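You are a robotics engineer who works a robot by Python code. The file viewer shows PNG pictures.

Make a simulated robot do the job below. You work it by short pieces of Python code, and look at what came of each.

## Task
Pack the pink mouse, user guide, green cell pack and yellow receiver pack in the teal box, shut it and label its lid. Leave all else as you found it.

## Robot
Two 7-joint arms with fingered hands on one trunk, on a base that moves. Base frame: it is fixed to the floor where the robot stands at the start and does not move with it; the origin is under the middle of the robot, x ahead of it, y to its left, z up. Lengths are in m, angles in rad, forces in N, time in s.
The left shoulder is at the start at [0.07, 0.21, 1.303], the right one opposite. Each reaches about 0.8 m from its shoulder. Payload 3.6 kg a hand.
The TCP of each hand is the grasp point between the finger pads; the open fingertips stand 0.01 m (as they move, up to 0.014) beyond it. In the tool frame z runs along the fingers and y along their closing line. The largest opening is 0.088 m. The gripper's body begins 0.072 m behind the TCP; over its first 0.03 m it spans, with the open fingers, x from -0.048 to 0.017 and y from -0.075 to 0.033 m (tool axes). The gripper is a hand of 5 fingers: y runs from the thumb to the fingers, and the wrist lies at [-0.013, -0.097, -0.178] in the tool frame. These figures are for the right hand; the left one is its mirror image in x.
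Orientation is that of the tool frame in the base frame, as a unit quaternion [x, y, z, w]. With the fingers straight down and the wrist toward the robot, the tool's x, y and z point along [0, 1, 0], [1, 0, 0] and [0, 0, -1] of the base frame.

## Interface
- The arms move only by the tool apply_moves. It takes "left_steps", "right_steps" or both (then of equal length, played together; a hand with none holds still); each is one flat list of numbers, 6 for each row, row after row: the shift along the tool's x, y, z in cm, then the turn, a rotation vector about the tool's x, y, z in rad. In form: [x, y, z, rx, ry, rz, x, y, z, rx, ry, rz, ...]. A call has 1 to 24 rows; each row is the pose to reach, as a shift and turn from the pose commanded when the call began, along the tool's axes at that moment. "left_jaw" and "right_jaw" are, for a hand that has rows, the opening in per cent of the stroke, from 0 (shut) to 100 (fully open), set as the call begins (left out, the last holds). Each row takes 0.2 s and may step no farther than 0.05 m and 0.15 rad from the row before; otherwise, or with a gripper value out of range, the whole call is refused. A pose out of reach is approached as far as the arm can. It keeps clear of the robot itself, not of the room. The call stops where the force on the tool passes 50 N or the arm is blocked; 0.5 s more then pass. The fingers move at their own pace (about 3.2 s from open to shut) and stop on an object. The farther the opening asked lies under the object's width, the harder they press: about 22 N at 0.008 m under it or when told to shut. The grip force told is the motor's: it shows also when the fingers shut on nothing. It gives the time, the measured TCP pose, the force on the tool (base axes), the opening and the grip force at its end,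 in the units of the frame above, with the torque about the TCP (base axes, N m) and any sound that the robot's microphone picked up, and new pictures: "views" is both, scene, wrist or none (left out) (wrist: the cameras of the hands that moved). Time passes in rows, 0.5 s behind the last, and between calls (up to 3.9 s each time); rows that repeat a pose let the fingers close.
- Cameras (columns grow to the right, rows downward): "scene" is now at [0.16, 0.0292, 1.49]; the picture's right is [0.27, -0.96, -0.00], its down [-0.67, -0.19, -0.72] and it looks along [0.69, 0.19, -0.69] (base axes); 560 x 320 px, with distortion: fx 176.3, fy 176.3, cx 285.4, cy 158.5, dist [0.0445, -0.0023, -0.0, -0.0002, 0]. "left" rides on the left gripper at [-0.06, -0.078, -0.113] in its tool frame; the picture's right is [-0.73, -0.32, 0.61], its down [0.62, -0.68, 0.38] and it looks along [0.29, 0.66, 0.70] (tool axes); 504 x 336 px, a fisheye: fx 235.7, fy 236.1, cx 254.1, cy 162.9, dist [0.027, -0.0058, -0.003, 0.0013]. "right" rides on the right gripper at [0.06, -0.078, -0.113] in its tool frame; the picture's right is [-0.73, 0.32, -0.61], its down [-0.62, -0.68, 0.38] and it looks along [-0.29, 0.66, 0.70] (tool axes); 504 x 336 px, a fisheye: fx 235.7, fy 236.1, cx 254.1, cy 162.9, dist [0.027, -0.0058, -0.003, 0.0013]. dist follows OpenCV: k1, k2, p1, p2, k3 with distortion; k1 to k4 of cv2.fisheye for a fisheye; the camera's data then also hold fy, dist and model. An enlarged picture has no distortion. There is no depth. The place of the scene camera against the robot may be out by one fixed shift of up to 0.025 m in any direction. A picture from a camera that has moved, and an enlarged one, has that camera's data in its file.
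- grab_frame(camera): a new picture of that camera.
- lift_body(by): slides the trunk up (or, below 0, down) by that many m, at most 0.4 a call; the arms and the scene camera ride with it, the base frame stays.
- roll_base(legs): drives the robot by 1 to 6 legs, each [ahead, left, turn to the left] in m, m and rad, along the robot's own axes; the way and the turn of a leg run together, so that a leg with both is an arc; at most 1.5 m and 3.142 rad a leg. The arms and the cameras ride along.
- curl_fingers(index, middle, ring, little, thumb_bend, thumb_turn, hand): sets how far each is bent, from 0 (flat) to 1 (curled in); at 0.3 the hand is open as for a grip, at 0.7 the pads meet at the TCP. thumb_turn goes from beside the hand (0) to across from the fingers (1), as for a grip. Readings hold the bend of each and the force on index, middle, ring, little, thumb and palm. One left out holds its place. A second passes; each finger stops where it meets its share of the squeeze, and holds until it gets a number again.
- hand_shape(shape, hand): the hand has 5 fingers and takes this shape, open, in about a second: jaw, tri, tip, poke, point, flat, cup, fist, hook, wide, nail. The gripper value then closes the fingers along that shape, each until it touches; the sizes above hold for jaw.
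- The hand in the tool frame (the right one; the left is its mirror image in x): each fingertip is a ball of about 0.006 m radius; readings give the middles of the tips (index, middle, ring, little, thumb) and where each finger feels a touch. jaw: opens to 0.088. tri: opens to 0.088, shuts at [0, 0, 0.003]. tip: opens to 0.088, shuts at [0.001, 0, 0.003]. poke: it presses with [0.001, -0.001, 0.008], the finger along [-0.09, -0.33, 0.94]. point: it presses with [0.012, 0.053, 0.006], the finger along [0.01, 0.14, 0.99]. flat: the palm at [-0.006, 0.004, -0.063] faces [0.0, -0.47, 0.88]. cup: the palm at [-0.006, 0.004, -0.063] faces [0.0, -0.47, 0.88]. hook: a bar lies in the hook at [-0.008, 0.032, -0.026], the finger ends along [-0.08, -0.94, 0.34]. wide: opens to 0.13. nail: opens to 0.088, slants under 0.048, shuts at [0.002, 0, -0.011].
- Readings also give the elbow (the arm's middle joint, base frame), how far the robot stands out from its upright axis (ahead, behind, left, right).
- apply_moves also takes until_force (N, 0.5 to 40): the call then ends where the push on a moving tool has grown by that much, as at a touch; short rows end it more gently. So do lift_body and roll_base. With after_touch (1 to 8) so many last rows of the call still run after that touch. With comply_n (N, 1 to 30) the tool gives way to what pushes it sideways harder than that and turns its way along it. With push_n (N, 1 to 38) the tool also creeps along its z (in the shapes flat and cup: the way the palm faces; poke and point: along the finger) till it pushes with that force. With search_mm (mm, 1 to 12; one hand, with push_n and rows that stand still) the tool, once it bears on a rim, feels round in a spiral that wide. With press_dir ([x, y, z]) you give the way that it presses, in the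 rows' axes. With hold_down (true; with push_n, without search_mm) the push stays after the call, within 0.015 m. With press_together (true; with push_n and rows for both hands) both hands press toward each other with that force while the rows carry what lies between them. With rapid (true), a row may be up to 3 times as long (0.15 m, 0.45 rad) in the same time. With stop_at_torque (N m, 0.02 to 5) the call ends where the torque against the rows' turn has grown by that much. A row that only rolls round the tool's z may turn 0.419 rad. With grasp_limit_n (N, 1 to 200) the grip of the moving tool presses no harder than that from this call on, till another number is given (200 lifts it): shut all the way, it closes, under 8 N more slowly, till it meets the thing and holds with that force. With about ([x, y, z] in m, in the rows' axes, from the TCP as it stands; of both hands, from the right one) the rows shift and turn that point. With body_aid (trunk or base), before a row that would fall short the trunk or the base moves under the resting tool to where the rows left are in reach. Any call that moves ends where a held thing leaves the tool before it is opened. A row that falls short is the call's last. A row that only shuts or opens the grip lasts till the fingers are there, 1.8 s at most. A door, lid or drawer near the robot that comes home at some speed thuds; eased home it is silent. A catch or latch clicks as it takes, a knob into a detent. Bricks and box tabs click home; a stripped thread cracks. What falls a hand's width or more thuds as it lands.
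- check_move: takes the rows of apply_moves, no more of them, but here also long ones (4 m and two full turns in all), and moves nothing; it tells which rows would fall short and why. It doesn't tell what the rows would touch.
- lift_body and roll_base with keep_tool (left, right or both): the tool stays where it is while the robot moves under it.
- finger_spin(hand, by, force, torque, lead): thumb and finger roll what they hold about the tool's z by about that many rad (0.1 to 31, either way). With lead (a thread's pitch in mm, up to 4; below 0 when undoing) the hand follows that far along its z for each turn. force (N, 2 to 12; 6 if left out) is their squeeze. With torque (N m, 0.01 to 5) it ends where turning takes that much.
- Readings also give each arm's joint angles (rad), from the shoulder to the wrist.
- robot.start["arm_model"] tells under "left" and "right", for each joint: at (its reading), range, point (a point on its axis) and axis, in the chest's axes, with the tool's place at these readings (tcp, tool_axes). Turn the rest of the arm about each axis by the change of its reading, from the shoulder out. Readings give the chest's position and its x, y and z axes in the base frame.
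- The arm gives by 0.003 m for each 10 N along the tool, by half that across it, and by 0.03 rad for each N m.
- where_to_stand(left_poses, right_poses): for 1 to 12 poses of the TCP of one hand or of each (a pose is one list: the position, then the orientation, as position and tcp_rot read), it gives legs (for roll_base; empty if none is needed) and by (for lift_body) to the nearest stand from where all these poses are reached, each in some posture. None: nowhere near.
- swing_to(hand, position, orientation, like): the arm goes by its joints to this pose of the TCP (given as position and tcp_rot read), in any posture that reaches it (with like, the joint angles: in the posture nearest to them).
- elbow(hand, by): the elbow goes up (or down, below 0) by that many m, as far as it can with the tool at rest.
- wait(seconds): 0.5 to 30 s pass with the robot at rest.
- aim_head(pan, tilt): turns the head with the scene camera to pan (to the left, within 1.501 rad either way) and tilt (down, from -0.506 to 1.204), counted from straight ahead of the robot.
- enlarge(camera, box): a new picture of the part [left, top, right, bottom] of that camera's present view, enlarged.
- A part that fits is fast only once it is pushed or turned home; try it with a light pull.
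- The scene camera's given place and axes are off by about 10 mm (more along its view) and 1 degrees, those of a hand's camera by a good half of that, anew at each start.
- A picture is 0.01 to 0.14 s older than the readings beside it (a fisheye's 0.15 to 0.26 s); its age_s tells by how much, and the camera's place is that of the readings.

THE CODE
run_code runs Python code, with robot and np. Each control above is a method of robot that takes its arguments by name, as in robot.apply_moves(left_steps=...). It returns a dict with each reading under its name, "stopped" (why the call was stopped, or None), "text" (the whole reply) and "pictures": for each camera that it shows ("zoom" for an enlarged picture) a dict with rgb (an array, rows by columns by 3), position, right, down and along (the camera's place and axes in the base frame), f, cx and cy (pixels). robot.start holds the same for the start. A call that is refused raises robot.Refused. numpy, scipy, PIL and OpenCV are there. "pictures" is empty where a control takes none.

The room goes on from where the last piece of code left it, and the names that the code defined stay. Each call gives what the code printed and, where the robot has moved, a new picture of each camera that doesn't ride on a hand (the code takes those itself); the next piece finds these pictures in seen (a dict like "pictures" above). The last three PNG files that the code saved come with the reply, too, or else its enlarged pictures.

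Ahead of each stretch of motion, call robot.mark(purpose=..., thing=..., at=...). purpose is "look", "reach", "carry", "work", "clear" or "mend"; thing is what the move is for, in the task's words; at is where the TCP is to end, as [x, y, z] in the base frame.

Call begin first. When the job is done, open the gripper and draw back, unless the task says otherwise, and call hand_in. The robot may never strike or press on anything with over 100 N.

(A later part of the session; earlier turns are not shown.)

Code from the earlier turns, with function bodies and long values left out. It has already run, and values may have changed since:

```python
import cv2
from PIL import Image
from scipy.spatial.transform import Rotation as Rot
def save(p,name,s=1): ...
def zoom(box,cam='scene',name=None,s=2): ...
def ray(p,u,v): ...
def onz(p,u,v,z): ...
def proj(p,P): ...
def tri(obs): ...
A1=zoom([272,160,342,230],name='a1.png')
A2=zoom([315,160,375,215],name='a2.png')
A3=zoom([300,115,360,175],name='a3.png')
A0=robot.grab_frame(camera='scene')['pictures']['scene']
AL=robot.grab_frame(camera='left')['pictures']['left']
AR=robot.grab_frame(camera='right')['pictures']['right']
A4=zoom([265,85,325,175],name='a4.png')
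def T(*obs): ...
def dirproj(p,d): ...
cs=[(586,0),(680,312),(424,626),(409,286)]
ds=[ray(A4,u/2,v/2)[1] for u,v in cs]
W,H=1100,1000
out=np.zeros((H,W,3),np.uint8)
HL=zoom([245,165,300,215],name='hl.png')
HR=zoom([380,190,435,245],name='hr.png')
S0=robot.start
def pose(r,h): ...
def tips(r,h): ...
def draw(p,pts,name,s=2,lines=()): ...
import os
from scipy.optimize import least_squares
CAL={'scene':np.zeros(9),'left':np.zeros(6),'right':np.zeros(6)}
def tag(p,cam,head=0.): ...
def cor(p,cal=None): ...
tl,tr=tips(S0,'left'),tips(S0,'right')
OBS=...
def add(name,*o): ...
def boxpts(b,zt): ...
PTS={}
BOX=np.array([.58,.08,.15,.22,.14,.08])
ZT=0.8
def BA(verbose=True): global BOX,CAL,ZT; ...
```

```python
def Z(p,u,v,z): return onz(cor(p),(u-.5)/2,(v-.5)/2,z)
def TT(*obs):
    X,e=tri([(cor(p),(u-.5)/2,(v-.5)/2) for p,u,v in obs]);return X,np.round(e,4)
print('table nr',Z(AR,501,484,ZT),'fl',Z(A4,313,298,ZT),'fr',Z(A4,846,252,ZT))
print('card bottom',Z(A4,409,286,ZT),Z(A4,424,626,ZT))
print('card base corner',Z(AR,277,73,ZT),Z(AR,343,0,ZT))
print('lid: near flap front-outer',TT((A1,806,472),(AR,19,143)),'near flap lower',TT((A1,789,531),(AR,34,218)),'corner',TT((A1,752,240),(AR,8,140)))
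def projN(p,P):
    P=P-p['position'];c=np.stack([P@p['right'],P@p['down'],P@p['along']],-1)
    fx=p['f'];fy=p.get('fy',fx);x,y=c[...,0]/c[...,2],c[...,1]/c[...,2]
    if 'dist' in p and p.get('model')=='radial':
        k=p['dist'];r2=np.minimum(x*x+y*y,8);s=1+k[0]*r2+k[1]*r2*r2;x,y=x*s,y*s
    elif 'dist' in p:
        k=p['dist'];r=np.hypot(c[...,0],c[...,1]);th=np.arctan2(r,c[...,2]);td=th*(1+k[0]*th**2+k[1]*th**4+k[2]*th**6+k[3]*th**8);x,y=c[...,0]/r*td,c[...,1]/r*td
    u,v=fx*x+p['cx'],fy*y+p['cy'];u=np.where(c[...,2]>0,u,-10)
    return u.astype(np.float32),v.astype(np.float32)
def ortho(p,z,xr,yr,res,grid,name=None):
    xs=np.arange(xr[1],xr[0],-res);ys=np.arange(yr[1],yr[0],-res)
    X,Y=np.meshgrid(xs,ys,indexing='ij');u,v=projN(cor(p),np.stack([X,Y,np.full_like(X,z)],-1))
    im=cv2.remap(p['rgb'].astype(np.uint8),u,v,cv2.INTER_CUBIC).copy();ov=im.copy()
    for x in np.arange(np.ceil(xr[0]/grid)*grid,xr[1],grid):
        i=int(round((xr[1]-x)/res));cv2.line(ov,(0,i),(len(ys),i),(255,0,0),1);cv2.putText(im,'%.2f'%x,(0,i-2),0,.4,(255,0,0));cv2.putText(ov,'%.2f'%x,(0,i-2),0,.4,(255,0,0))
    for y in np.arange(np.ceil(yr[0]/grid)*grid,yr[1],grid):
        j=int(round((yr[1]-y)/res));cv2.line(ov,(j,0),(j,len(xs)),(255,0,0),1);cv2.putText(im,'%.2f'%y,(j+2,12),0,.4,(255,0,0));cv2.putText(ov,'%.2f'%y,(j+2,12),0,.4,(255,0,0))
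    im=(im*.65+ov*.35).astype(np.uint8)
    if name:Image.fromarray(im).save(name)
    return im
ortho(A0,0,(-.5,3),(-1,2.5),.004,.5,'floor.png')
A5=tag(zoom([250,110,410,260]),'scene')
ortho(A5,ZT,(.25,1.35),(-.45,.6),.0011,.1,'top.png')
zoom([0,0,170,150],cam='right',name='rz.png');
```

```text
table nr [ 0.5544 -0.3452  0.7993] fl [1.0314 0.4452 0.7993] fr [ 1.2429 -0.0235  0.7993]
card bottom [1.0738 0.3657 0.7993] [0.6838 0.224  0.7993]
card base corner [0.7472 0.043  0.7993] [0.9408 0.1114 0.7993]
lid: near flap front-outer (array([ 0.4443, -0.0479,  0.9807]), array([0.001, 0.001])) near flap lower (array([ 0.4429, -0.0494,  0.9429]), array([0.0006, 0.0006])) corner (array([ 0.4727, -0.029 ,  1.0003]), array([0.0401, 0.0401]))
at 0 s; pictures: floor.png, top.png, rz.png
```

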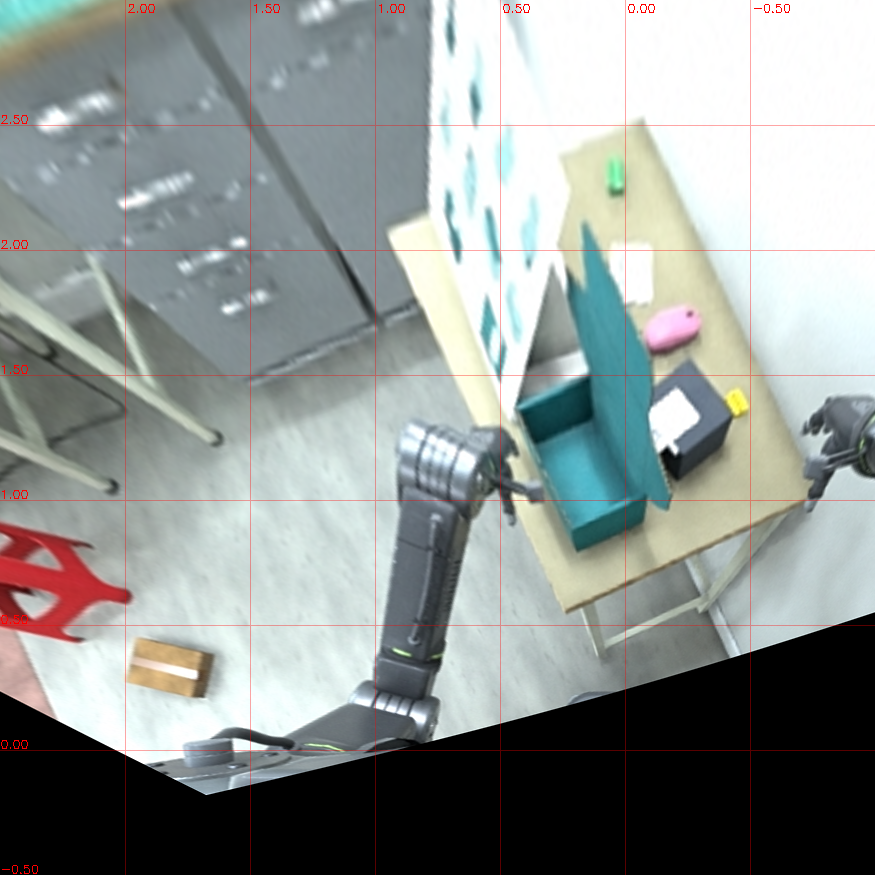

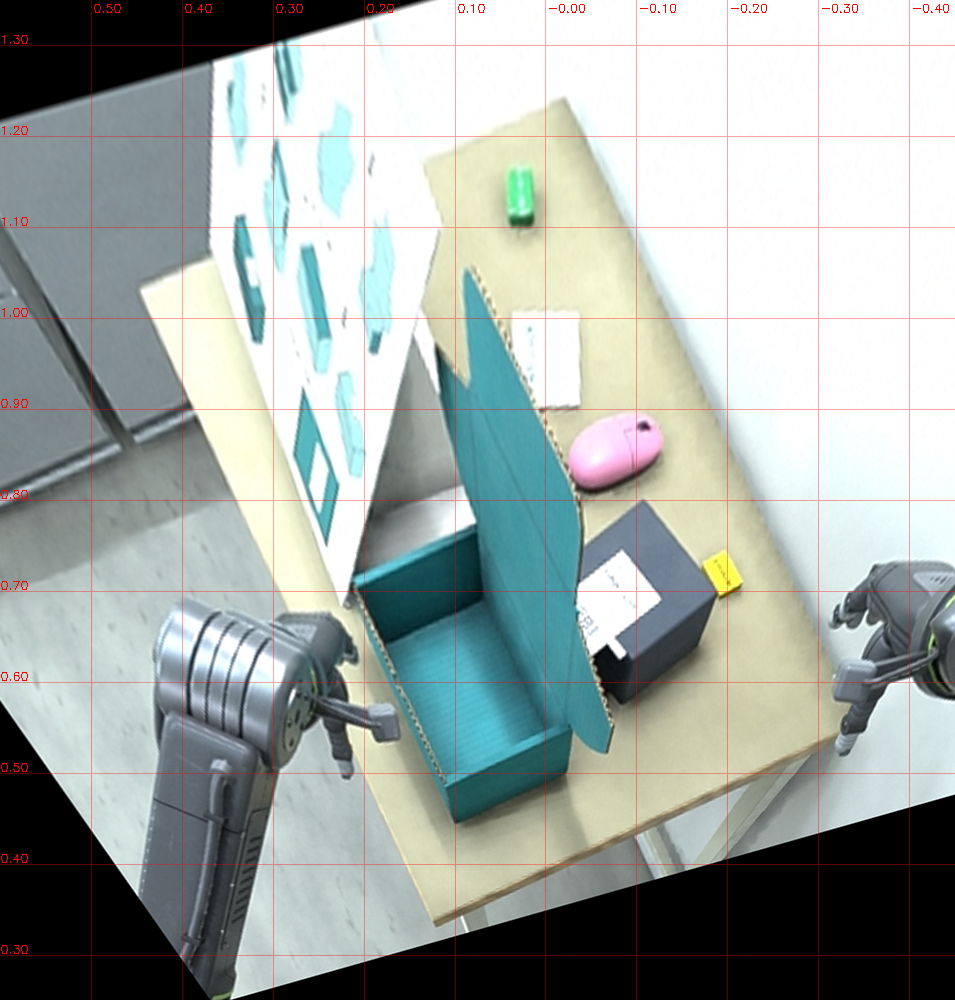

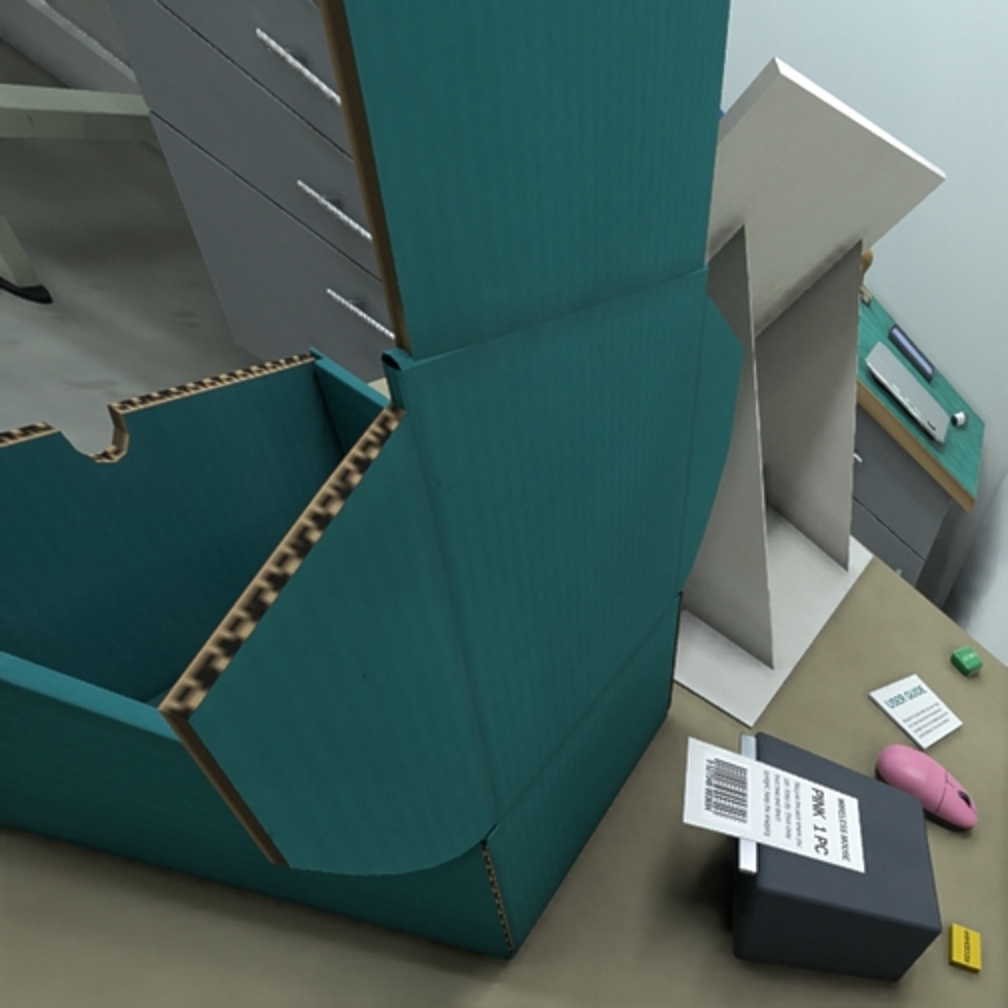

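```python
TH=0.4335;O=np.array([.3393,.1252,0]);RT=Rot.from_euler('z',TH).as_matrix()
def tb(P): return (np.array(P,float)-O)@RT
def bt(P): return np.array(P,float)@RT.T+O
RZ=tag(zoom([0,0,170,150],cam='right'),'right')
def TB(*o):
    X,e=TT(*o);return tb(X),e
print('card top near',TB((A4,680,312),(RZ,776,60)))
print('near flap top outer',TB((A1,808,472),(RZ,175,712)),'lower outer',TB((A1,789,531),(RZ,278,864)))
print('lid top near',TB((A1,752,240),(RZ,397,357)))
print('box',{k:tb(v) for k,v in PTS.items()})
print('gusset',tb(Z(RZ,773,668,ZT+.003)),tb(Z(RZ,849,568,ZT+.003)),'base',tb(Z(RZ,752,725,ZT)),tb(Z(RZ,874,556,ZT)))
print('baseboard',tb(Z(AR,279,600,0)),tb(Z(AR,279,660,0)),tb(Z(AR,293,600,0.08)))
BR=tag(zoom([0,190,200,336],cam='right',name='br.png'),'right')
BL=tag(zoom([380,220,504,336],cam='left',name='bl.png'),'left')
BS=tag(zoom([220,230,400,320],name='bs.png'),'scene')
print(robot.check_move(right_steps=[0,10,0,0,0,0]))
```

```text
card top near (array([ 0.3356, -0.2065,  1.064 ]), array([0.0008, 0.0008]))
near flap top outer (array([ 0.0221, -0.2015,  0.9817]), array([0.0009, 0.0009])) lower outer (array([ 0.0203, -0.2018,  0.9433]), array([0.0007, 0.0007]))
lid top near (array([ 0.096 , -0.2015,  1.0142]), array([0.0007, 0.0007]))
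box {'cell': array([ 0.6755, -0.4202,  0.8056]), 'g1': array([ 0.4407, -0.383 ,  0.8036]), 'g2': array([ 0.5327, -0.4231,  0.803 ]), 'g3': array([ 0.5614, -0.3586,  0.8028]), 'ifl': array([ 0.2916, -0.1977,  0.8048]), 'lab1': array([ 0.1671, -0.3373,  0.8726]), 'lab2': array([ 0.2242, -0.3224,  0.874 ]), 'rc1': array([ 0.1865, -0.4599,  0.8083]), 'rc2': array([ 0.2249, -0.4565,  0.8103]), 't_card': array([ 0.3522, -0.0564,  0.7993]), 't_d1': array([ 0.1248, -0.2891,  0.7995]), 't_d2': array([ 0.1492, -0.3918,  0.7993]), 't_fr': array([ 0.7567, -0.5143,  0.7992]), 't_nl': array([-0.   , -0.   ,  0.799]), 'b_nft': array([ 0.0844, -0.0676,  0.8828]), 'b_nfb': array([ 0.0844, -0.0676,  0.7993]), 'b_nbt': array([ 0.0841, -0.2024,  0.8828]), 'b_nbb': array([ 0.0841, -0.2024,  0.7993]), 'b_fft': array([ 0.3014, -0.068 ,  0.8828]), 'b_ffb': array([ 0.3014, -0.068 ,  0.7993]), 'b_fbt': array([ 0.3012, -0.2028,  0.8828]), 'b_fbb': array([ 0.3012, -0.2028,  0.7993])}
gusset [ 0.4147 -0.2438  0.8023] [ 0.669  -0.266   0.8023] base [ 0.3358 -0.2471  0.7993] [ 0.7496 -0.2844  0.7993]
baseboard [-0.1771 -0.5131  0.    ] [-0.3149 -0.5169  0.    ] [-0.1664 -0.5263  0.08  ]
{'stopped': None, 'text': 'every row is in reach\nright fingertips at the last pose, as now bent (base frame): [[0.62, -0.223, 0.992], [0.621, -0.237, 0.991], [0.621, -0.251, 0.994], [0.619, -0.264, 1.01], [0.521, -0.228, 0.993]]', 'every row is in reach': '', 'right fingertips at the last pose, as now bent (base frame)': [[0.62, -0.223, 0.992], [0.621, -0.237, 0.991], [0.621, -0.251, 0.994], [0.619, -0.264, 1.01], [0.521, -0.228, 0.993]], 'pictures': {}}
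at 0 s; pictures: scene, br.png, bl.png, bs.png
```

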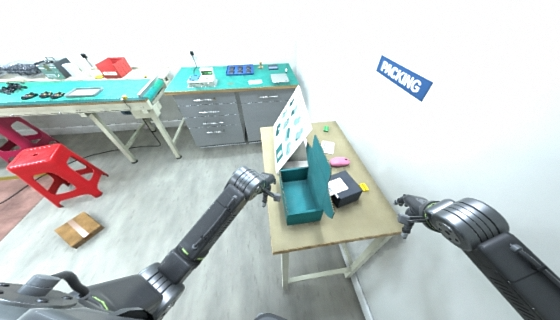

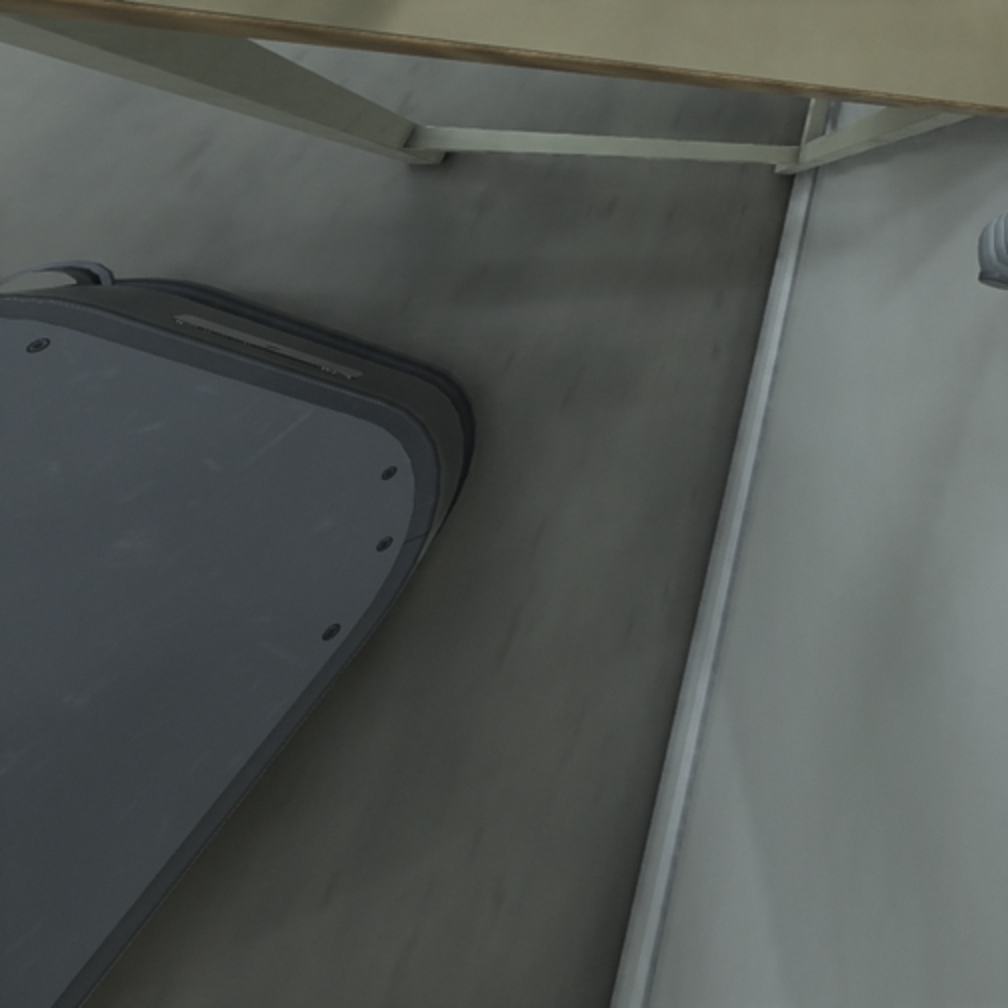

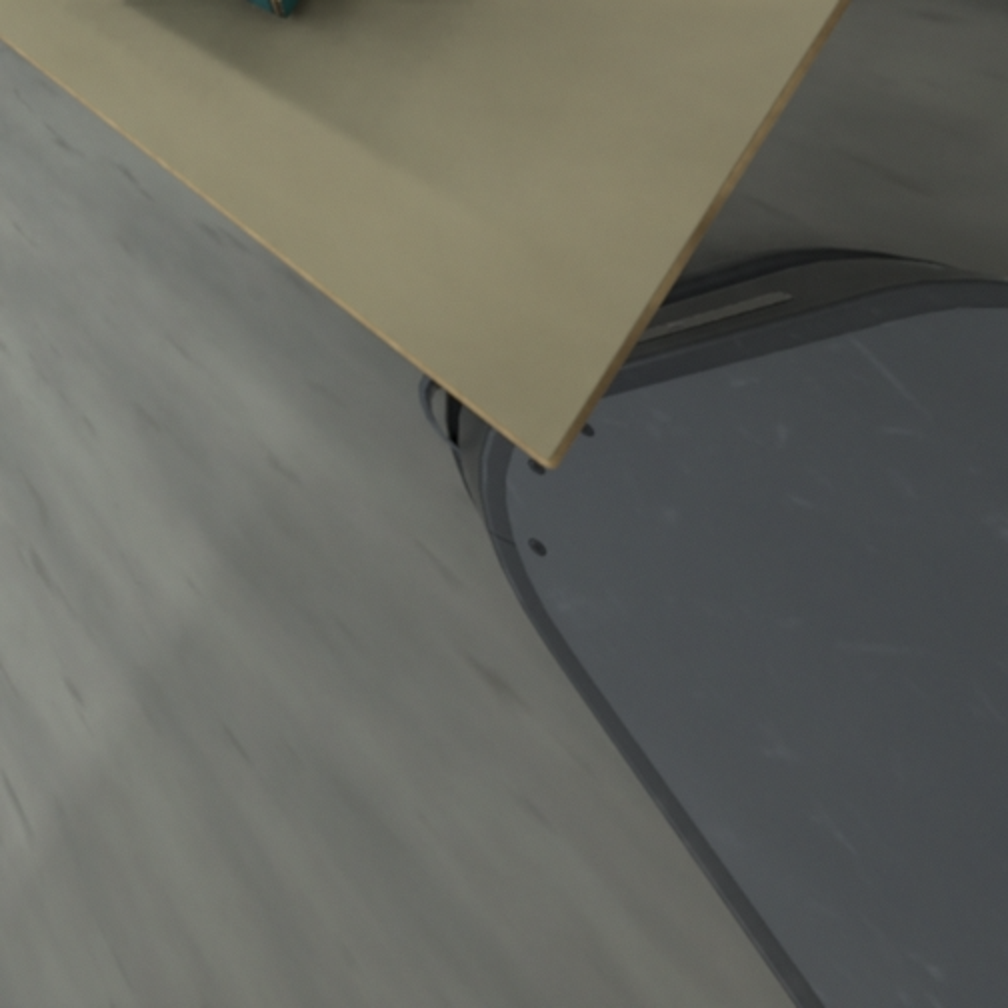

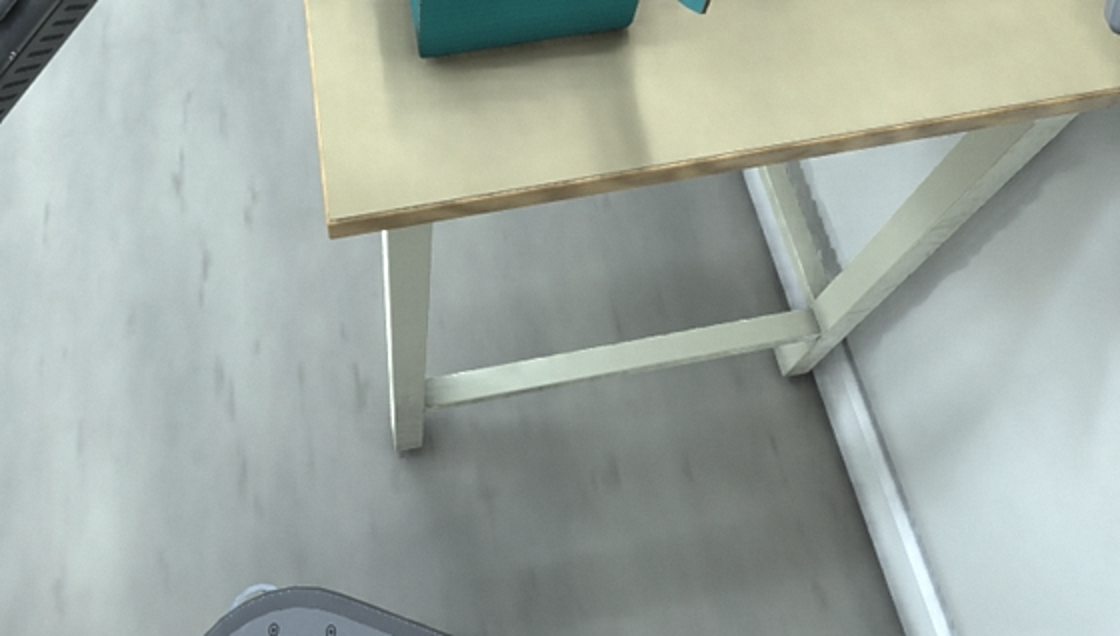

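```python
print('screw',TT((BS,331,631),(BR,37,345),(BL,587,430)))
for u,v in [(60,263),(170,280),(300,325),(430,365),(472,420),(460,490)]: print('bumper',Z(BR,u,v,.08),Z(BR,u,v,.15))
for u,v in [(50,300),(400,410),(440,490),(340,680),(90,1000)]: print('top',Z(BR,u,v,.3))
print('leg',tb(Z(BS,397,451,0)),tb(Z(BS,423,448,0)),tb(Z(BS,786,377,0)))
print('floor things: conveyor feet',tb(onz(cor(A0),180,158,0)),tb(onz(cor(A0),134,161,0)),'stool',tb(onz(cor(A0),107,176,0)),tb(onz(cor(A0),100,197,0)),'carton',tb(onz(cor(A0),104,227,0)),tb(onz(cor(A0),76,248,0)),'cab',tb(onz(cor(A0),196,148,0)),tb(onz(cor(A0),260,142,0)))
for k in ('left_position','right_position','left_elbow','right_elbow','chest position'): print(k,tb(S0[k]))
M1=tag(zoom([315,140,368,175]),'scene');M2=tag(zoom([170,0,250,75],cam='right',name='m2.png'),'right')
def orthoT(p,z,ur,vr,res,grid=.02,name=None):
    xs=np.arange(ur[1],ur[0],-res);ys=np.arange(vr[1],vr[0],-res)
    X,Y=np.meshgrid(xs,ys,indexing='ij');u,v=projN(cor(p),bt(np.stack([X,Y,np.full_like(X,z)],-1)))
    im=cv2.remap(p['rgb'].astype(np.uint8),u,v,cv2.INTER_CUBIC).copy();ov=im.copy()
    for x in np.arange(np.ceil(ur[0]/grid)*grid,ur[1],grid):
        i=int(round((ur[1]-x)/res));cv2.line(ov,(0,i),(len(ys),i),(255,0,0),1)
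        for q in(im,ov):cv2.putText(q,'%.2f'%x,(0,i-2),0,.4,(255,0,0))
    for y in np.arange(np.ceil(vr[0]/grid)*grid,vr[1],grid):
        j=int(round((vr[1]-y)/res));cv2.line(ov,(j,0),(j,len(xs)),(255,0,0),1)
        for q in(im,ov):cv2.putText(q,'%.2f'%y,(j+2,12),0,.4,(255,0,0))
    im=(im*.7+ov*.3).astype(np.uint8)
    if name:Image.fromarray(im).save(name)
    return im
def side(name,*ims): Image.fromarray(np.hstack(ims)).save(name)
side('mouse.png',*[orthoT(p,ZT+.014,(.28,.46),(-.48,-.30),.0003) for p in (M1,M2)])
```

```text
screw (array([0.1944, 0.1016, 0.2506]), array([0.002 , 0.0015, 0.0008]))
bumper [0.2024 0.1991 0.08  ] [0.2158 0.1743 0.15  ]
bumper [0.2143 0.1301 0.08  ] [0.2269 0.11   0.15  ]
bumper [0.2142 0.0185 0.08  ] [0.2268 0.0061 0.15  ]
bumper [ 0.2175 -0.1047  0.08  ] [ 0.2298 -0.1088  0.15  ]
bumper [ 0.1893 -0.1789  0.08  ] [ 0.2036 -0.1779  0.15  ]
bumper [ 0.1405 -0.2172  0.08  ] [ 0.1581 -0.2136  0.15  ]
top [0.2268 0.1042 0.3   ]
top [ 0.2273 -0.1248  0.3   ]
top [ 0.1931 -0.1929  0.3   ]
top [ 0.0988 -0.2241  0.3   ]
top [-0.016  -0.2233  0.3   ]
leg [ 0.0096 -0.0345  0.    ] [ 0.0078 -0.0627  0.    ] [ 0.0084 -0.4763  0.    ]
floor things: conveyor feet [1.4355 0.9723 0.    ] [1.4641 1.4579 0.    ] stool [1.2722 1.6274 0.    ] [1.0049 1.5543 0.    ] carton [0.6822 1.362  0.    ] [0.5414 1.4699 0.    ] cab [1.5898 0.8255 0.    ] [1.5846 0.0369 0.    ]
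left_position [ 0.153  -0.0112  0.9338]
right_position [-0.0286 -0.376   0.9941]
left_elbow [-0.1132  0.2504  1.0178]
right_elbow [-0.3961 -0.4232  1.1007]
chest position [-0.3584  0.0288  1.3017]
at 0 s; pictures: m2.png, mouse.png
```

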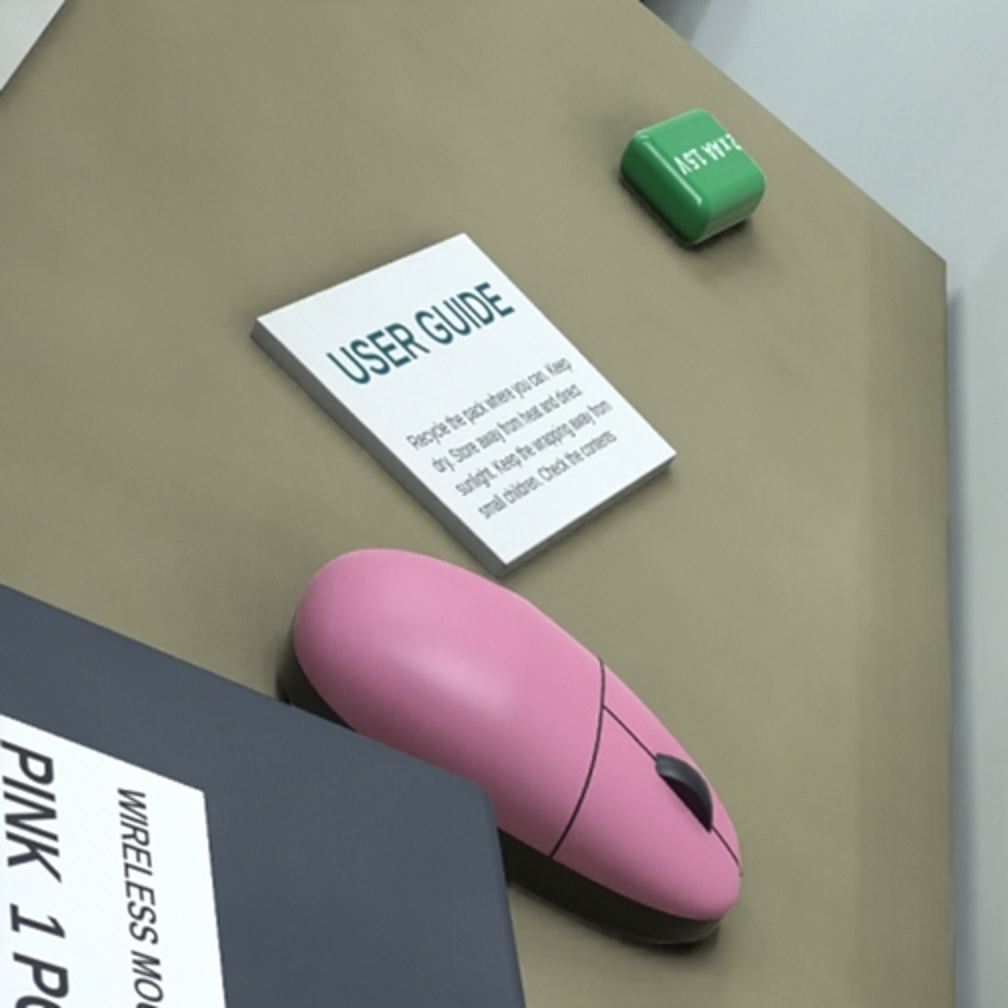

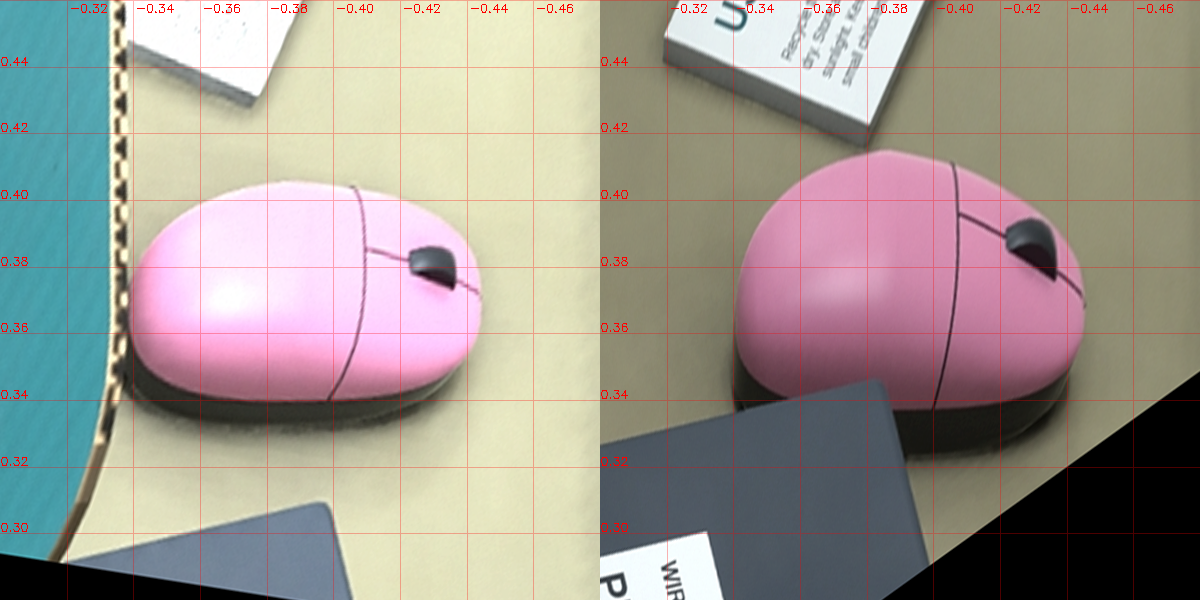

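```python
AM=S0['arm_model'];ST=S0
def fk(h,q):
    m=AM[h];R=np.eye(3);t=np.zeros(3);pts=[];axs=[]
    for i in range(7):
        a=R@np.array(m['axis'][i]);a/=np.linalg.norm(a);p=R@np.array(m['point'][i])+t;pts.append(p);axs.append(a)
        D=Rot.from_rotvec(a*(q[i]-m['at'][i])).as_matrix();R=D@R;t=D@(t-p)+p
    return R@np.array(m['tcp'])+t,R@np.array(m['tool_axes']).T,np.array(pts),np.array(axs)
def ik(h,q,p,R,n=40):
    q=np.array(q,float);lo,hi=np.array(AM[h]['range']).T
    for _ in range(n):
        t,Rr,pts,axs=fk(h,q);e=np.r_[p-t,.3*Rot.from_matrix(R@Rr.T).as_rotvec()]
        if np.linalg.norm(e)<2e-4:break
        J=np.vstack([np.cross(axs,t-pts).T,.3*axs.T]);free=np.ones(7,bool)
        for _ in range(3):
            Jf=J*free;dq=Jf.T@np.linalg.solve(Jf@Jf.T+1e-4*np.eye(6),e)
            bad=((q>=hi-.005)&(dq>0))|((q<=lo+.005)&(dq<0))
            if not bad.any():break
            free&=~bad
        dq*=min(1,.2/np.abs(dq).max());q=np.clip(q+dq,lo+.004,hi-.004)
    return q,np.linalg.norm(e)
# everything below is in the table frame (u along table, v to the aisle)
def cur(h,r=None):
    p,R=pose(r or ST,h);return tb(p),RT.T@R
def chest(r=None):
    r=r or ST;c=tb(r['chest position']);ax=np.array(r['chest axes'])[0];return np.array([c[0],c[1],np.arctan2(ax[1],ax[0])-TH,c[2]])
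def Rz(a):return Rot.from_euler('z',a).as_matrix()
DOWN=np.array([[0,1,0],[1,0,0],[0,0,-1.]]).T
def ori(yaw=0,pitch=0,lean=0):
    # yaw of closing line; pitch>0 fingers point ahead; lean>0 wrist leans to the left (tool +x); degrees
    return Rz(np.radians(yaw))@Rot.from_euler('x',-lean,degrees=True).as_matrix()@Rot.from_euler('y',-pitch,degrees=True).as_matrix()@DOWN
from scipy.spatial.transform import Slerp
from scipy.ndimage import gaussian_filter1d
def path(start,wps,v=.03,w=.11,n=None,smooth=.05):
    P=np.array([start[0]]+[x[0] for x in wps],float);Rs=[start[1]]
    for x in wps:Rs.append(Rs[-1] if x[1] is None else x[1])
    Rs=Rot.from_matrix(Rs)
    d=np.maximum(np.maximum(np.linalg.norm(np.diff(P,axis=0),axis=1)/v,(Rs[1:]*Rs[:-1].inv()).magnitude()/w),1e-3)
    s=np.r_[0,np.cumsum(d)];N=n or int(np.ceil(s[-1]*1.15))+1;s/=s[-1]
    g=np.linspace(0,1,401);Pd=np.array([np.interp(g,s,P[:,i]) for i in range(3)]).T
    if smooth and len(wps)>1:
        ext=np.vstack([2*Pd[0]-Pd[:0:-1],Pd,2*Pd[-1]-Pd[-2::-1]]);Pd=gaussian_filter1d(ext,smooth*400,axis=0)[400:801]
    vel=np.minimum(1,np.minimum(np.arange(1,N+1),np.arange(N,0,-1))/2.2);t=np.clip(np.cumsum(vel)/vel.sum(),0,1)
    Q=Slerp(s,Rs)(t).as_matrix()
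    return [(np.array([np.interp(x,g,Pd[:,i]) for i in range(3)]),R) for x,R in zip(t,Q)]
def grid(a,b,c,st=.012):
    a,b,c=map(np.array,(a,b,c));return np.array([a+(b-a)*i+(c-a)*j for i in np.linspace(0,1,int(np.linalg.norm(b-a)/st)+2) for j in np.linspace(0,1,int(np.linalg.norm(c-a)/st)+2)])
OB={'lid':np.vstack([grid((.096,-.202,.88),(.29,-.202,.88),(.096,-.202,1.088)),grid((.02,-.202,.92),(.366,-.202,.92),(.02,-.202,.995))]),
'card':np.vstack([grid((.352,-.056,.8),(.768,-.09,.8),(.3356,-.21,1.066)),grid((.415,-.245,.8),(.43,-.1,.8),(.418,-.2,1.03)),grid((.669,-.266,.8),(.684,-.12,.8),(.672,-.22,1.03))]),
'disp':grid((.123,-.288,.874),(.148,-.394,.874),(.242,-.258,.874)),
'box':np.vstack([grid((.084,-.068,.883),(.301,-.068,.883),(.084,-.068,.8)),grid((.09,-.068,.883),(.09,-.202,.883),(.09,-.068,.8)),grid((.296,-.068,.883),(.296,-.202,.883),(.296,-.068,.8))])}
def segd(P,a,b):
    t=np.clip((P-a)@(b-a)/((b-a)@(b-a)+1e-12),0,1);return np.linalg.norm(P-a-np.outer(t,b-a),axis=1).min()
def caps(h,q,c):
    t,R,pts,_=fk(h,q);M=Rz(c[2]);o=np.array([c[0],c[1],c[3]]);t=M@t+o;R=M@R;pts=pts@M.T+o;s=1 if h=='right' else -1
    f=lambda x,y,z:t+R@[s*x,y,z]
    return {'upper':(pts[1],pts[3],.06),'fore':(pts[3],pts[5],.05),'wrist':(pts[5],f(-.013,-.045,-.11),.047),'palm':(f(-.013,-.04,-.1),f(-.013,.005,-.07),.033),'cam':(f(.062,-.082,-.118),f(.03,-.09,-.16),.018)},pts
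def sim(h,poses,cs=None,q=None,every=3,quiet=False):
    q=np.array(ST[h+'_joint angles']) if q is None else q
    cs=chest() if cs is None else np.array(cs,float)
    if cs.ndim==1:cs=[cs]*len(poses)
    for i,((p,R),c) in enumerate(zip(poses,cs)):
        M=Rz(c[2]);q,e=ik(h,q,M.T@(np.array(p)-[c[0],c[1],c[3]]),M.T@R)
        if not quiet and (i%every==0 or i==len(poses)-1):
            C,pts=caps(h,q,c);cl={k:min((round(float(segd(P,a,b)-r),3),n) for n,(a,b,r) in C.items()) for k,P in OB.items()}
            cl['wall']=min((round(float(min(a[1],b[1])-r+.527),3),n) for n,(a,b,r) in C.items())
            print(i,np.round(p,3),'err%.3f'%e,'q',np.round(q,2),'elb',np.round(pts[3],2),{k:v for k,v in cl.items() if v[0]<.06})
    return q
CMD={}
def show(hs=('left','right')):
    print('t',ST['time'],'stopped',ST['stopped'],'chest',chest(),[ (k,ST[k]) for k in ST if 'sound' in k or 'heard' in k])
    for h in hs:
        if h+'_position' not in ST: continue
        p,R=cur(h);print(h,p,'y',np.round(R[:,1],3),'z',np.round(R[:,2],3),'F',np.round(np.array(ST[h+'_contact_force'])@RT,1),'w',ST[h+'_grip_width'],'gf',ST[h+'_gripper_force'],ST[h+'_finger forces'],'\n   elb',tb(ST[h+'_elbow']),'q',ST[h+'_joint angles'])
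def upd(r,keep=False):
    global ST,LAST
    LAST=r;ST={**{k:v for k,v in ST.items() if k in S0},**r}
    if not keep or r['stopped']:CMD.clear()
    ex=[k for k in r if k not in S0]
    if ex:print({k:r[k] for k in ex})
    return r
def ref(h): return CMD.get(h) or cur(h)
def rows(h,poses):
    p0,R0=ref(h);return [float(x) for p,R in poses for x in np.r_[R0.T@(np.array(p)-p0)*100,Rot.from_matrix(R0.T@R).as_rotvec()]]
def run(left=None,right=None,**kw):
    d={h:x for h,x in(('left',left),('right',right)) if x};N=max(len(x) for x in d.values())
    d={h:x+[x[-1]]*(N-len(x)) for h,x in d.items()};k=int(np.ceil(N/24));m=int(np.ceil(N/k))
    for i in range(0,N,m):
        r=robot.apply_moves(**{h+'_steps':rows(h,x[i:i+m]) for h,x in d.items()},**kw)
        for h,x in d.items():CMD[h]=x[i:i+m][-1]
        upd(r,keep=not('push_n' in kw or 'comply_n' in kw or 'body_aid' in kw))
        if r['stopped']:break
    show(d.keys());return r
def go(h,wps,v=.03,w=.11,n=None,smooth=.05,jaw=None,**kw):
    if jaw is not None:kw[h+'_jaw']=jaw
    return run(**{h:path(ref(h),wps,v,w,n,smooth)},**kw)
def mark(purpose,thing,at): robot.mark(purpose=purpose,thing=thing,at=[float(x) for x in bt(at)])
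def leg(c0,c1):
    th=c1[2]-c0[2];d=Rz(-c0[2])[:2,:2]@(np.array(c1[:2])-c0[:2])
    if abs(th)>1e-4:d=np.linalg.solve(np.array([[np.sin(th),np.cos(th)-1],[1-np.cos(th),np.sin(th)]])/th,d)
    return [float(d[0]),float(d[1]),float(th)]
def arc(c0,l,n=10):
    out=[]
    for t in np.linspace(0,1,n+1)[1:]:
        th=l[2]*t+1e-9;d=Rz(c0[2])[:2,:2]@(np.array([[np.sin(th),np.cos(th)-1],[1-np.cos(th),np.sin(th)]])/th)@(np.array(l[:2])*t)
        out.append(np.array([c0[0]+d[0],c0[1]+d[1],c0[2]+th,c0[3]]))
    return out
print(chest(),cur('right'))
W1=((.19,-.385,.945),ori(0,12,8))
q=sim('right',path(cur('right'),[W1]))
cA=np.array([-.28,-.015,np.radians(15),1.3017]);L1=leg(chest(),cA);print(L1)
q=sim('right',[W1]*10,arc(chest(),L1),q)
q=sim('right',path(W1,[((.36,-.388,.92),ori(0,0,10)),((.368,-.388,.812),None)]),cA,q)
```

```text
[-0.3584  0.0288 -0.4335  1.3017] (array([-0.0286, -0.376 ,  0.9941]), array([[ 0.42  ,  0.9075, -0.0026],
       [ 0.9075, -0.42  ,  0.0012],
       [ 0.    , -0.0028, -1.    ]]))
0 [-0.017 -0.376  0.992] err0.000 q [ 0.32  0.8  -0.51  2.12  0.46 -1.39  0.72] elb [-0.39 -0.42  1.1 ] {'wall': (0.046, 'upper')}
3 [ 0.056 -0.379  0.975] err0.000 q [ 0.47  0.67 -0.62  1.87  0.44 -1.21  0.53] elb [-0.34 -0.41  1.09] {'wall': (0.059, 'upper')}
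6 [ 0.131 -0.383  0.958] err0.000 q [ 0.62  0.53 -0.71  1.55  0.47 -0.98  0.3 ] elb [-0.28 -0.39  1.09] {}
9 [ 0.19  -0.385  0.945] err0.000 q [ 0.76  0.41 -0.78  1.23  0.56 -0.77  0.08] elb [-0.23 -0.37  1.11] {}
[0.08358809067667942, -0.03769871627815665, 0.6952993877991493]
0 [ 0.19  -0.385  0.945] err0.000 q [ 0.68  0.52 -0.73  1.36  0.53 -0.8   0.16] elb [-0.23 -0.39  1.1 ] {}
3 [ 0.19  -0.385  0.945] err0.000 q [ 0.38  0.83 -0.56  1.69  0.45 -0.83  0.41] elb [-0.23 -0.44  1.11] {'wall': (0.025, 'upper')}
6 [ 0.19  -0.385  0.945] err0.000 q [-0.14  1.14 -0.25  1.94  0.33 -0.76  0.79] elb [-0.2  -0.49  1.17] {'wall': (-0.022, 'upper')}
9 [ 0.19  -0.385  0.945] err0.000 q [-1.02  1.08  0.49  2.11  0.18 -0.67  1.01] elb [-0.19 -0.49  1.21] {'wall': (-0.026, 'upper')}
0 [ 0.202 -0.385  0.943] err0.000 q [-0.98  1.13  0.45  2.07  0.21 -0.68  1.02] elb [-0.17 -0.5   1.21] {'wall': (-0.028, 'upper')}
3 [ 0.277 -0.387  0.932] err0.000 q [-0.27  1.37 -0.23  1.8   0.44 -0.69  1.01] elb [-0.07 -0.49  1.23] {'wall': (-0.02, 'upper')}
6 [ 0.351 -0.388  0.918] err0.000 q [ 0.3   1.08 -0.47  1.41  0.67 -0.84  0.49] elb [-0.02 -0.44  1.16] {'wall': (0.029, 'upper')}
9 [ 0.365 -0.388  0.848] err0.000 q [ 0.38  0.9  -0.53  1.12  0.62 -0.69  0.38] elb [-0.01 -0.4   1.12] {'disp': (0.054, 'wrist')}
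11 [ 0.368 -0.388  0.812] err0.000 q [ 0.43  0.82 -0.56  0.94  0.62 -0.59  0.31] elb [ 0.   -0.38  1.11] {'disp': (0.029, 'wrist')}
at 0 s; pictures: none, as the robot has not moved
```

```python
mark('reach','pink mouse',(.368,-.388,.812))
W1=((.205,-.385,.945),ori(0,12,8))
go('right',[W1])
R1=tag(robot.grab_frame(camera='right')['pictures']['right'],'right');save(R1,'r.png',2)
print(ST['stands out'])
L1=leg(chest(),cA)
q=sim('right',[W1]*10,arc(chest(),L1))
```

```text
{"right joints allow a turn about the tool's z of": [1.745, -0.873]}
t 3.5 stopped None chest [-0.3573  0.0266 -0.4335  1.303 ] []
right [ 0.2056 -0.3833  0.9448] y [0.977 0.027 0.211] z [ 0.213 -0.139 -0.967] F [ 0.2  0.9 -0.2] w 0.0875 gf 0.1 [0.1, 0.0, 0.1, 0.0, 0.1, 0.1] 
   elb [-0.2203 -0.3776  1.1146] q [0.813, 0.396, -0.846, 1.178, 0.571, -0.742, 0.115]
[0.748, 0.267, 0.371, 0.387]
0 [ 0.205 -0.385  0.945] err0.000 q [ 0.74  0.5  -0.81  1.29  0.55 -0.77  0.18] elb [-0.22 -0.39  1.11] {}
3 [ 0.205 -0.385  0.945] err0.000 q [ 0.46  0.83 -0.65  1.63  0.46 -0.81  0.44] elb [-0.21 -0.44  1.12] {'wall': (0.023, 'upper')}
6 [ 0.205 -0.385  0.945] err0.000 q [-0.    1.17 -0.39  1.89  0.34 -0.74  0.83] elb [-0.19 -0.49  1.17] {'wall': (-0.024, 'upper')}
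9 [ 0.205 -0.385  0.945] err0.000 q [-1.07  1.21  0.48  2.06  0.12 -0.66  1.19] elb [-0.15 -0.5   1.23] {'wall': (-0.034, 'upper')}
at 3 s; pictures: scene, r.png
```

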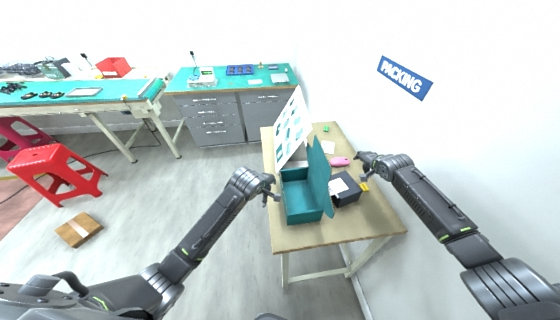

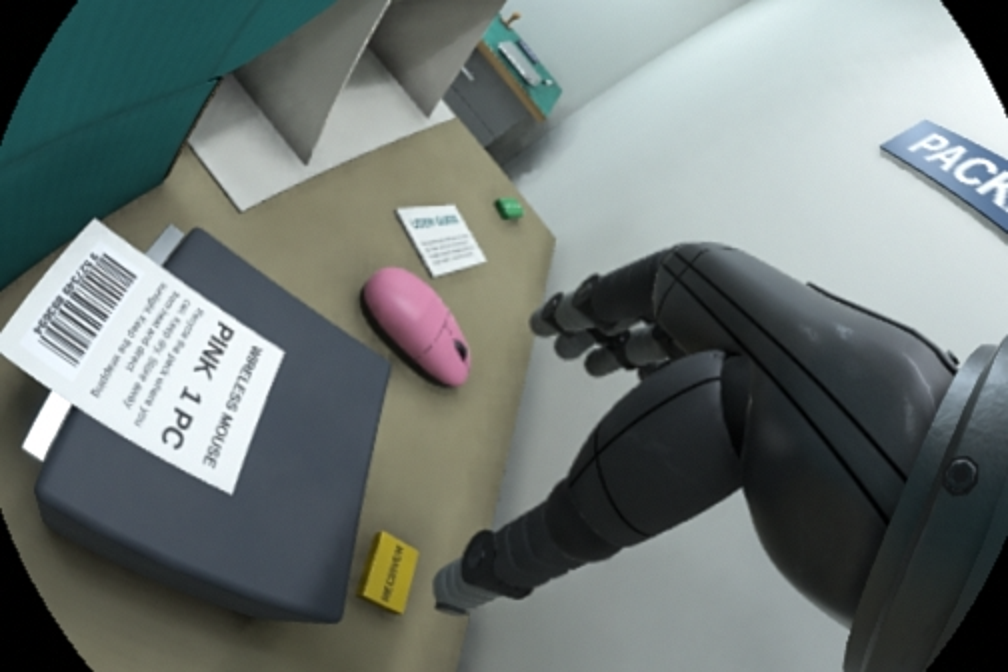

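```python
add('lab1',(R1,231,494));add('lab2',(R1,285,353));add('rc1',(R1,402,614));add('rc2',(R1,419,550))
add('g1',(R1,433,277));add('g2',(R1,486,261));add('g3',(R1,454,205));add('g4',(R1,397,208),(AR,370,40));add('t_fr',(R1,556,238));add('cell',(R1,510,207))
add('lab3',(R1,94,218),(AR,235,89));add('t_cb',(R1,241,212),(AR,277,74));add('rc3',(R1,385,532),(AR,430,218));add('rc4',(R1,363,596),(AR,429,254),(A2,775,357))
BA(False)
for k in PTS: print(k,tb(PTS[k]))
def swivel(h,q,by):
    q=np.array(q,float);t,R,pts,_=fk(h,q);z=pts[3][2]+by
    for _ in range(200):
        _,_,pts,axs=fk(h,q);J=np.vstack([np.cross(axs,t-pts).T,axs.T]);n=np.linalg.svd(J)[2][-1]
        dz=fk(h,q+n*.02)[2][3][2]-pts[3][2]
        if abs(pts[3][2]-z)<.002 or abs(dz)<1e-4:break
        q,_=ik(h,q+n*.02*np.sign(dz*(z-pts[3][2])),t,R)
    return q
for by in(-.03,-.05,-.06):
    print('by',by)
    q=swivel('right',ST['right_joint angles'],by)
    q=sim('right',[W1]*10,arc(chest(),L1),q,every=5)
    q=sim('right',path(W1,[((.36,-.388,.92),ori(0,0,10)),((.368,-.388,.812),None)]),cA,q,every=4)
```

```text
{'scene': array([ 0.0007,  0.0027, -0.0004, -0.0233, -0.0026, -0.0044, -0.008 ,
       -0.0054, -0.0086]), 'left': array([ 0.0018, -0.0014,  0.0022, -0.0112, -0.0002, -0.0125]), 'right': array([-0.0039, -0.0032,  0.003 ,  0.0095,  0.0073, -0.0001])} 
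box [0.5702 0.0831 0.4319 0.2165 0.1346 0.0831] [0.0017 0.0008 0.0042 0.0018 0.001  0.0015] zt 0.8006255363198084 0.002325649901608781
cell [ 0.6715 -0.4185  0.8074]
g1 [ 0.4384 -0.3822  0.8048]
g2 [ 0.5302 -0.422   0.8044]
g3 [ 0.5592 -0.3583  0.8039]
ifl [ 0.2905 -0.1977  0.8058]
lab1 [ 0.1641 -0.3357  0.8759]
lab2 [ 0.2231 -0.3221  0.8751]
rc1 [ 0.1842 -0.4583  0.8118]
rc2 [ 0.225  -0.4566  0.8105]
t_card [ 0.3504 -0.0566  0.8007]
t_d1 [ 0.1239 -0.2888  0.8008]
t_d2 [ 0.1482 -0.3912  0.8006]
t_fr [ 0.7537 -0.513   0.8006]
t_nl [-0.0005 -0.0003  0.8003]
b_nft [ 0.0837 -0.0677  0.8837]
b_nfb [ 0.0837 -0.0677  0.8006]
b_nbt [ 0.0835 -0.2023  0.8837]
b_nbb [ 0.0835 -0.2023  0.8006]
b_fft [ 0.3001 -0.0681  0.8837]
b_ffb [ 0.3001 -0.0681  0.8006]
b_fbt [ 0.2999 -0.2027  0.8837]
b_fbb [ 0.2999 -0.2027  0.8006]
g4 [ 0.4766 -0.3197  0.7995]
lab3 [ 0.2002 -0.2347  0.8762]
rc3 [ 0.2219 -0.4305  0.811 ]
rc4 [ 0.1833 -0.4336  0.8085]
t_cb [ 0.3317 -0.2463  0.8007]
by -0.03
0 [ 0.205 -0.385  0.945] err0.000 q [ 0.61  0.34 -0.48  1.29  0.45 -0.87 -0.07] elb [-0.22 -0.35  1.08] {}
5 [ 0.205 -0.385  0.945] err0.000 q [ 0.04  0.73 -0.1   1.81  0.42 -0.92  0.24] elb [-0.22 -0.42  1.08] {'wall': (0.047, 'upper')}
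9 [ 0.205 -0.385  0.945] err0.000 q [-0.66  0.74  0.47  2.07  0.42 -0.81  0.4 ] elb [-0.21 -0.44  1.12] {'wall': (0.028, 'upper')}
0 [ 0.216 -0.385  0.943] err0.000 q [-0.61  0.77  0.44  2.03  0.43 -0.83  0.41] elb [-0.2  -0.44  1.11] {'wall': (0.026, 'upper')}
4 [ 0.312 -0.387  0.928] err0.000 q [-0.08  0.92  0.04  1.64  0.53 -0.94  0.36] elb [-0.08 -0.43  1.12] {'wall': (0.033, 'upper')}
8 [ 0.364 -0.388  0.87 ] err0.000 q [ 0.27  0.79 -0.19  1.21  0.53 -0.85  0.2 ] elb [-0.02 -0.39  1.1 ] {}
11 [ 0.368 -0.388  0.812] err0.000 q [ 0.35  0.69 -0.24  0.94  0.51 -0.67  0.11] elb [-0.   -0.36  1.09] {'disp': (0.029, 'wrist')}
by -0.05
0 [ 0.205 -0.385  0.945] err0.000 q [ 0.53  0.08 -0.08  1.29  0.29 -0.97 -0.4 ] elb [-0.2  -0.29  1.06] {}
5 [ 0.205 -0.385  0.945] err0.000 q [ 0.08  0.29  0.26  1.81  0.35 -1.1  -0.27] elb [-0.2  -0.31  1.01] {}
9 [ 0.205 -0.385  0.945] err0.000 q [-0.33  0.28  0.66  2.06  0.48 -1.07 -0.23] elb [-0.2  -0.32  1.02] {}
0 [ 0.216 -0.385  0.943] err0.000 q [-0.29  0.3   0.64  2.03  0.46 -1.09 -0.22] elb [-0.19 -0.32  1.02] {}
4 [ 0.312 -0.387  0.928] err0.000 q [ 0.07  0.44  0.44  1.64  0.33 -1.16 -0.18] elb [-0.08 -0.33  1.03] {}
8 [ 0.364 -0.388  0.87 ] err0.000 q [ 0.3   0.46  0.32  1.21  0.27 -0.99 -0.22] elb [-0.02 -0.31  1.05] {}
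11 [ 0.368 -0.388  0.812] err0.000 q [ 0.36  0.44  0.29  0.94  0.27 -0.77 -0.27] elb [-0.01 -0.3   1.06] {'lid': (0.058, 'upper'), 'disp': (0.029, 'wrist')}
by -0.06
0 [ 0.205 -0.385  0.945] err0.000 q [ 0.53  0.04 -0.03  1.29  0.26 -0.98 -0.45] elb [-0.2  -0.28  1.05] {}
5 [ 0.205 -0.385  0.945] err0.000 q [ 0.1   0.23  0.3   1.81  0.33 -1.12 -0.33] elb [-0.19 -0.3   1.01] {}
9 [ 0.205 -0.385  0.945] err0.000 q [-0.29  0.23  0.69  2.06  0.48 -1.1  -0.3 ] elb [-0.2  -0.3   1.01] {}
0 [ 0.216 -0.385  0.943] err0.000 q [-0.25  0.25  0.67  2.03  0.46 -1.12 -0.29] elb [-0.18 -0.3   1.01] {}
4 [ 0.312 -0.387  0.928] err0.000 q [ 0.1   0.39  0.49  1.64  0.31 -1.18 -0.24] elb [-0.07 -0.31  1.03] {}
8 [ 0.364 -0.388  0.87 ] err0.000 q [ 0.31  0.42  0.37  1.21  0.24 -1.   -0.27] elb [-0.02 -0.3   1.05] {'lid': (0.059, 'upper')}
11 [ 0.368 -0.388  0.812] err0.000 q [ 0.37  0.41  0.35  0.94  0.24 -0.78 -0.32] elb [-0.   -0.29  1.05] {'lid': (0.051, 'upper'), 'disp': (0.029, 'wrist')}
at 3 s; pictures: none, as the robot has not moved
```

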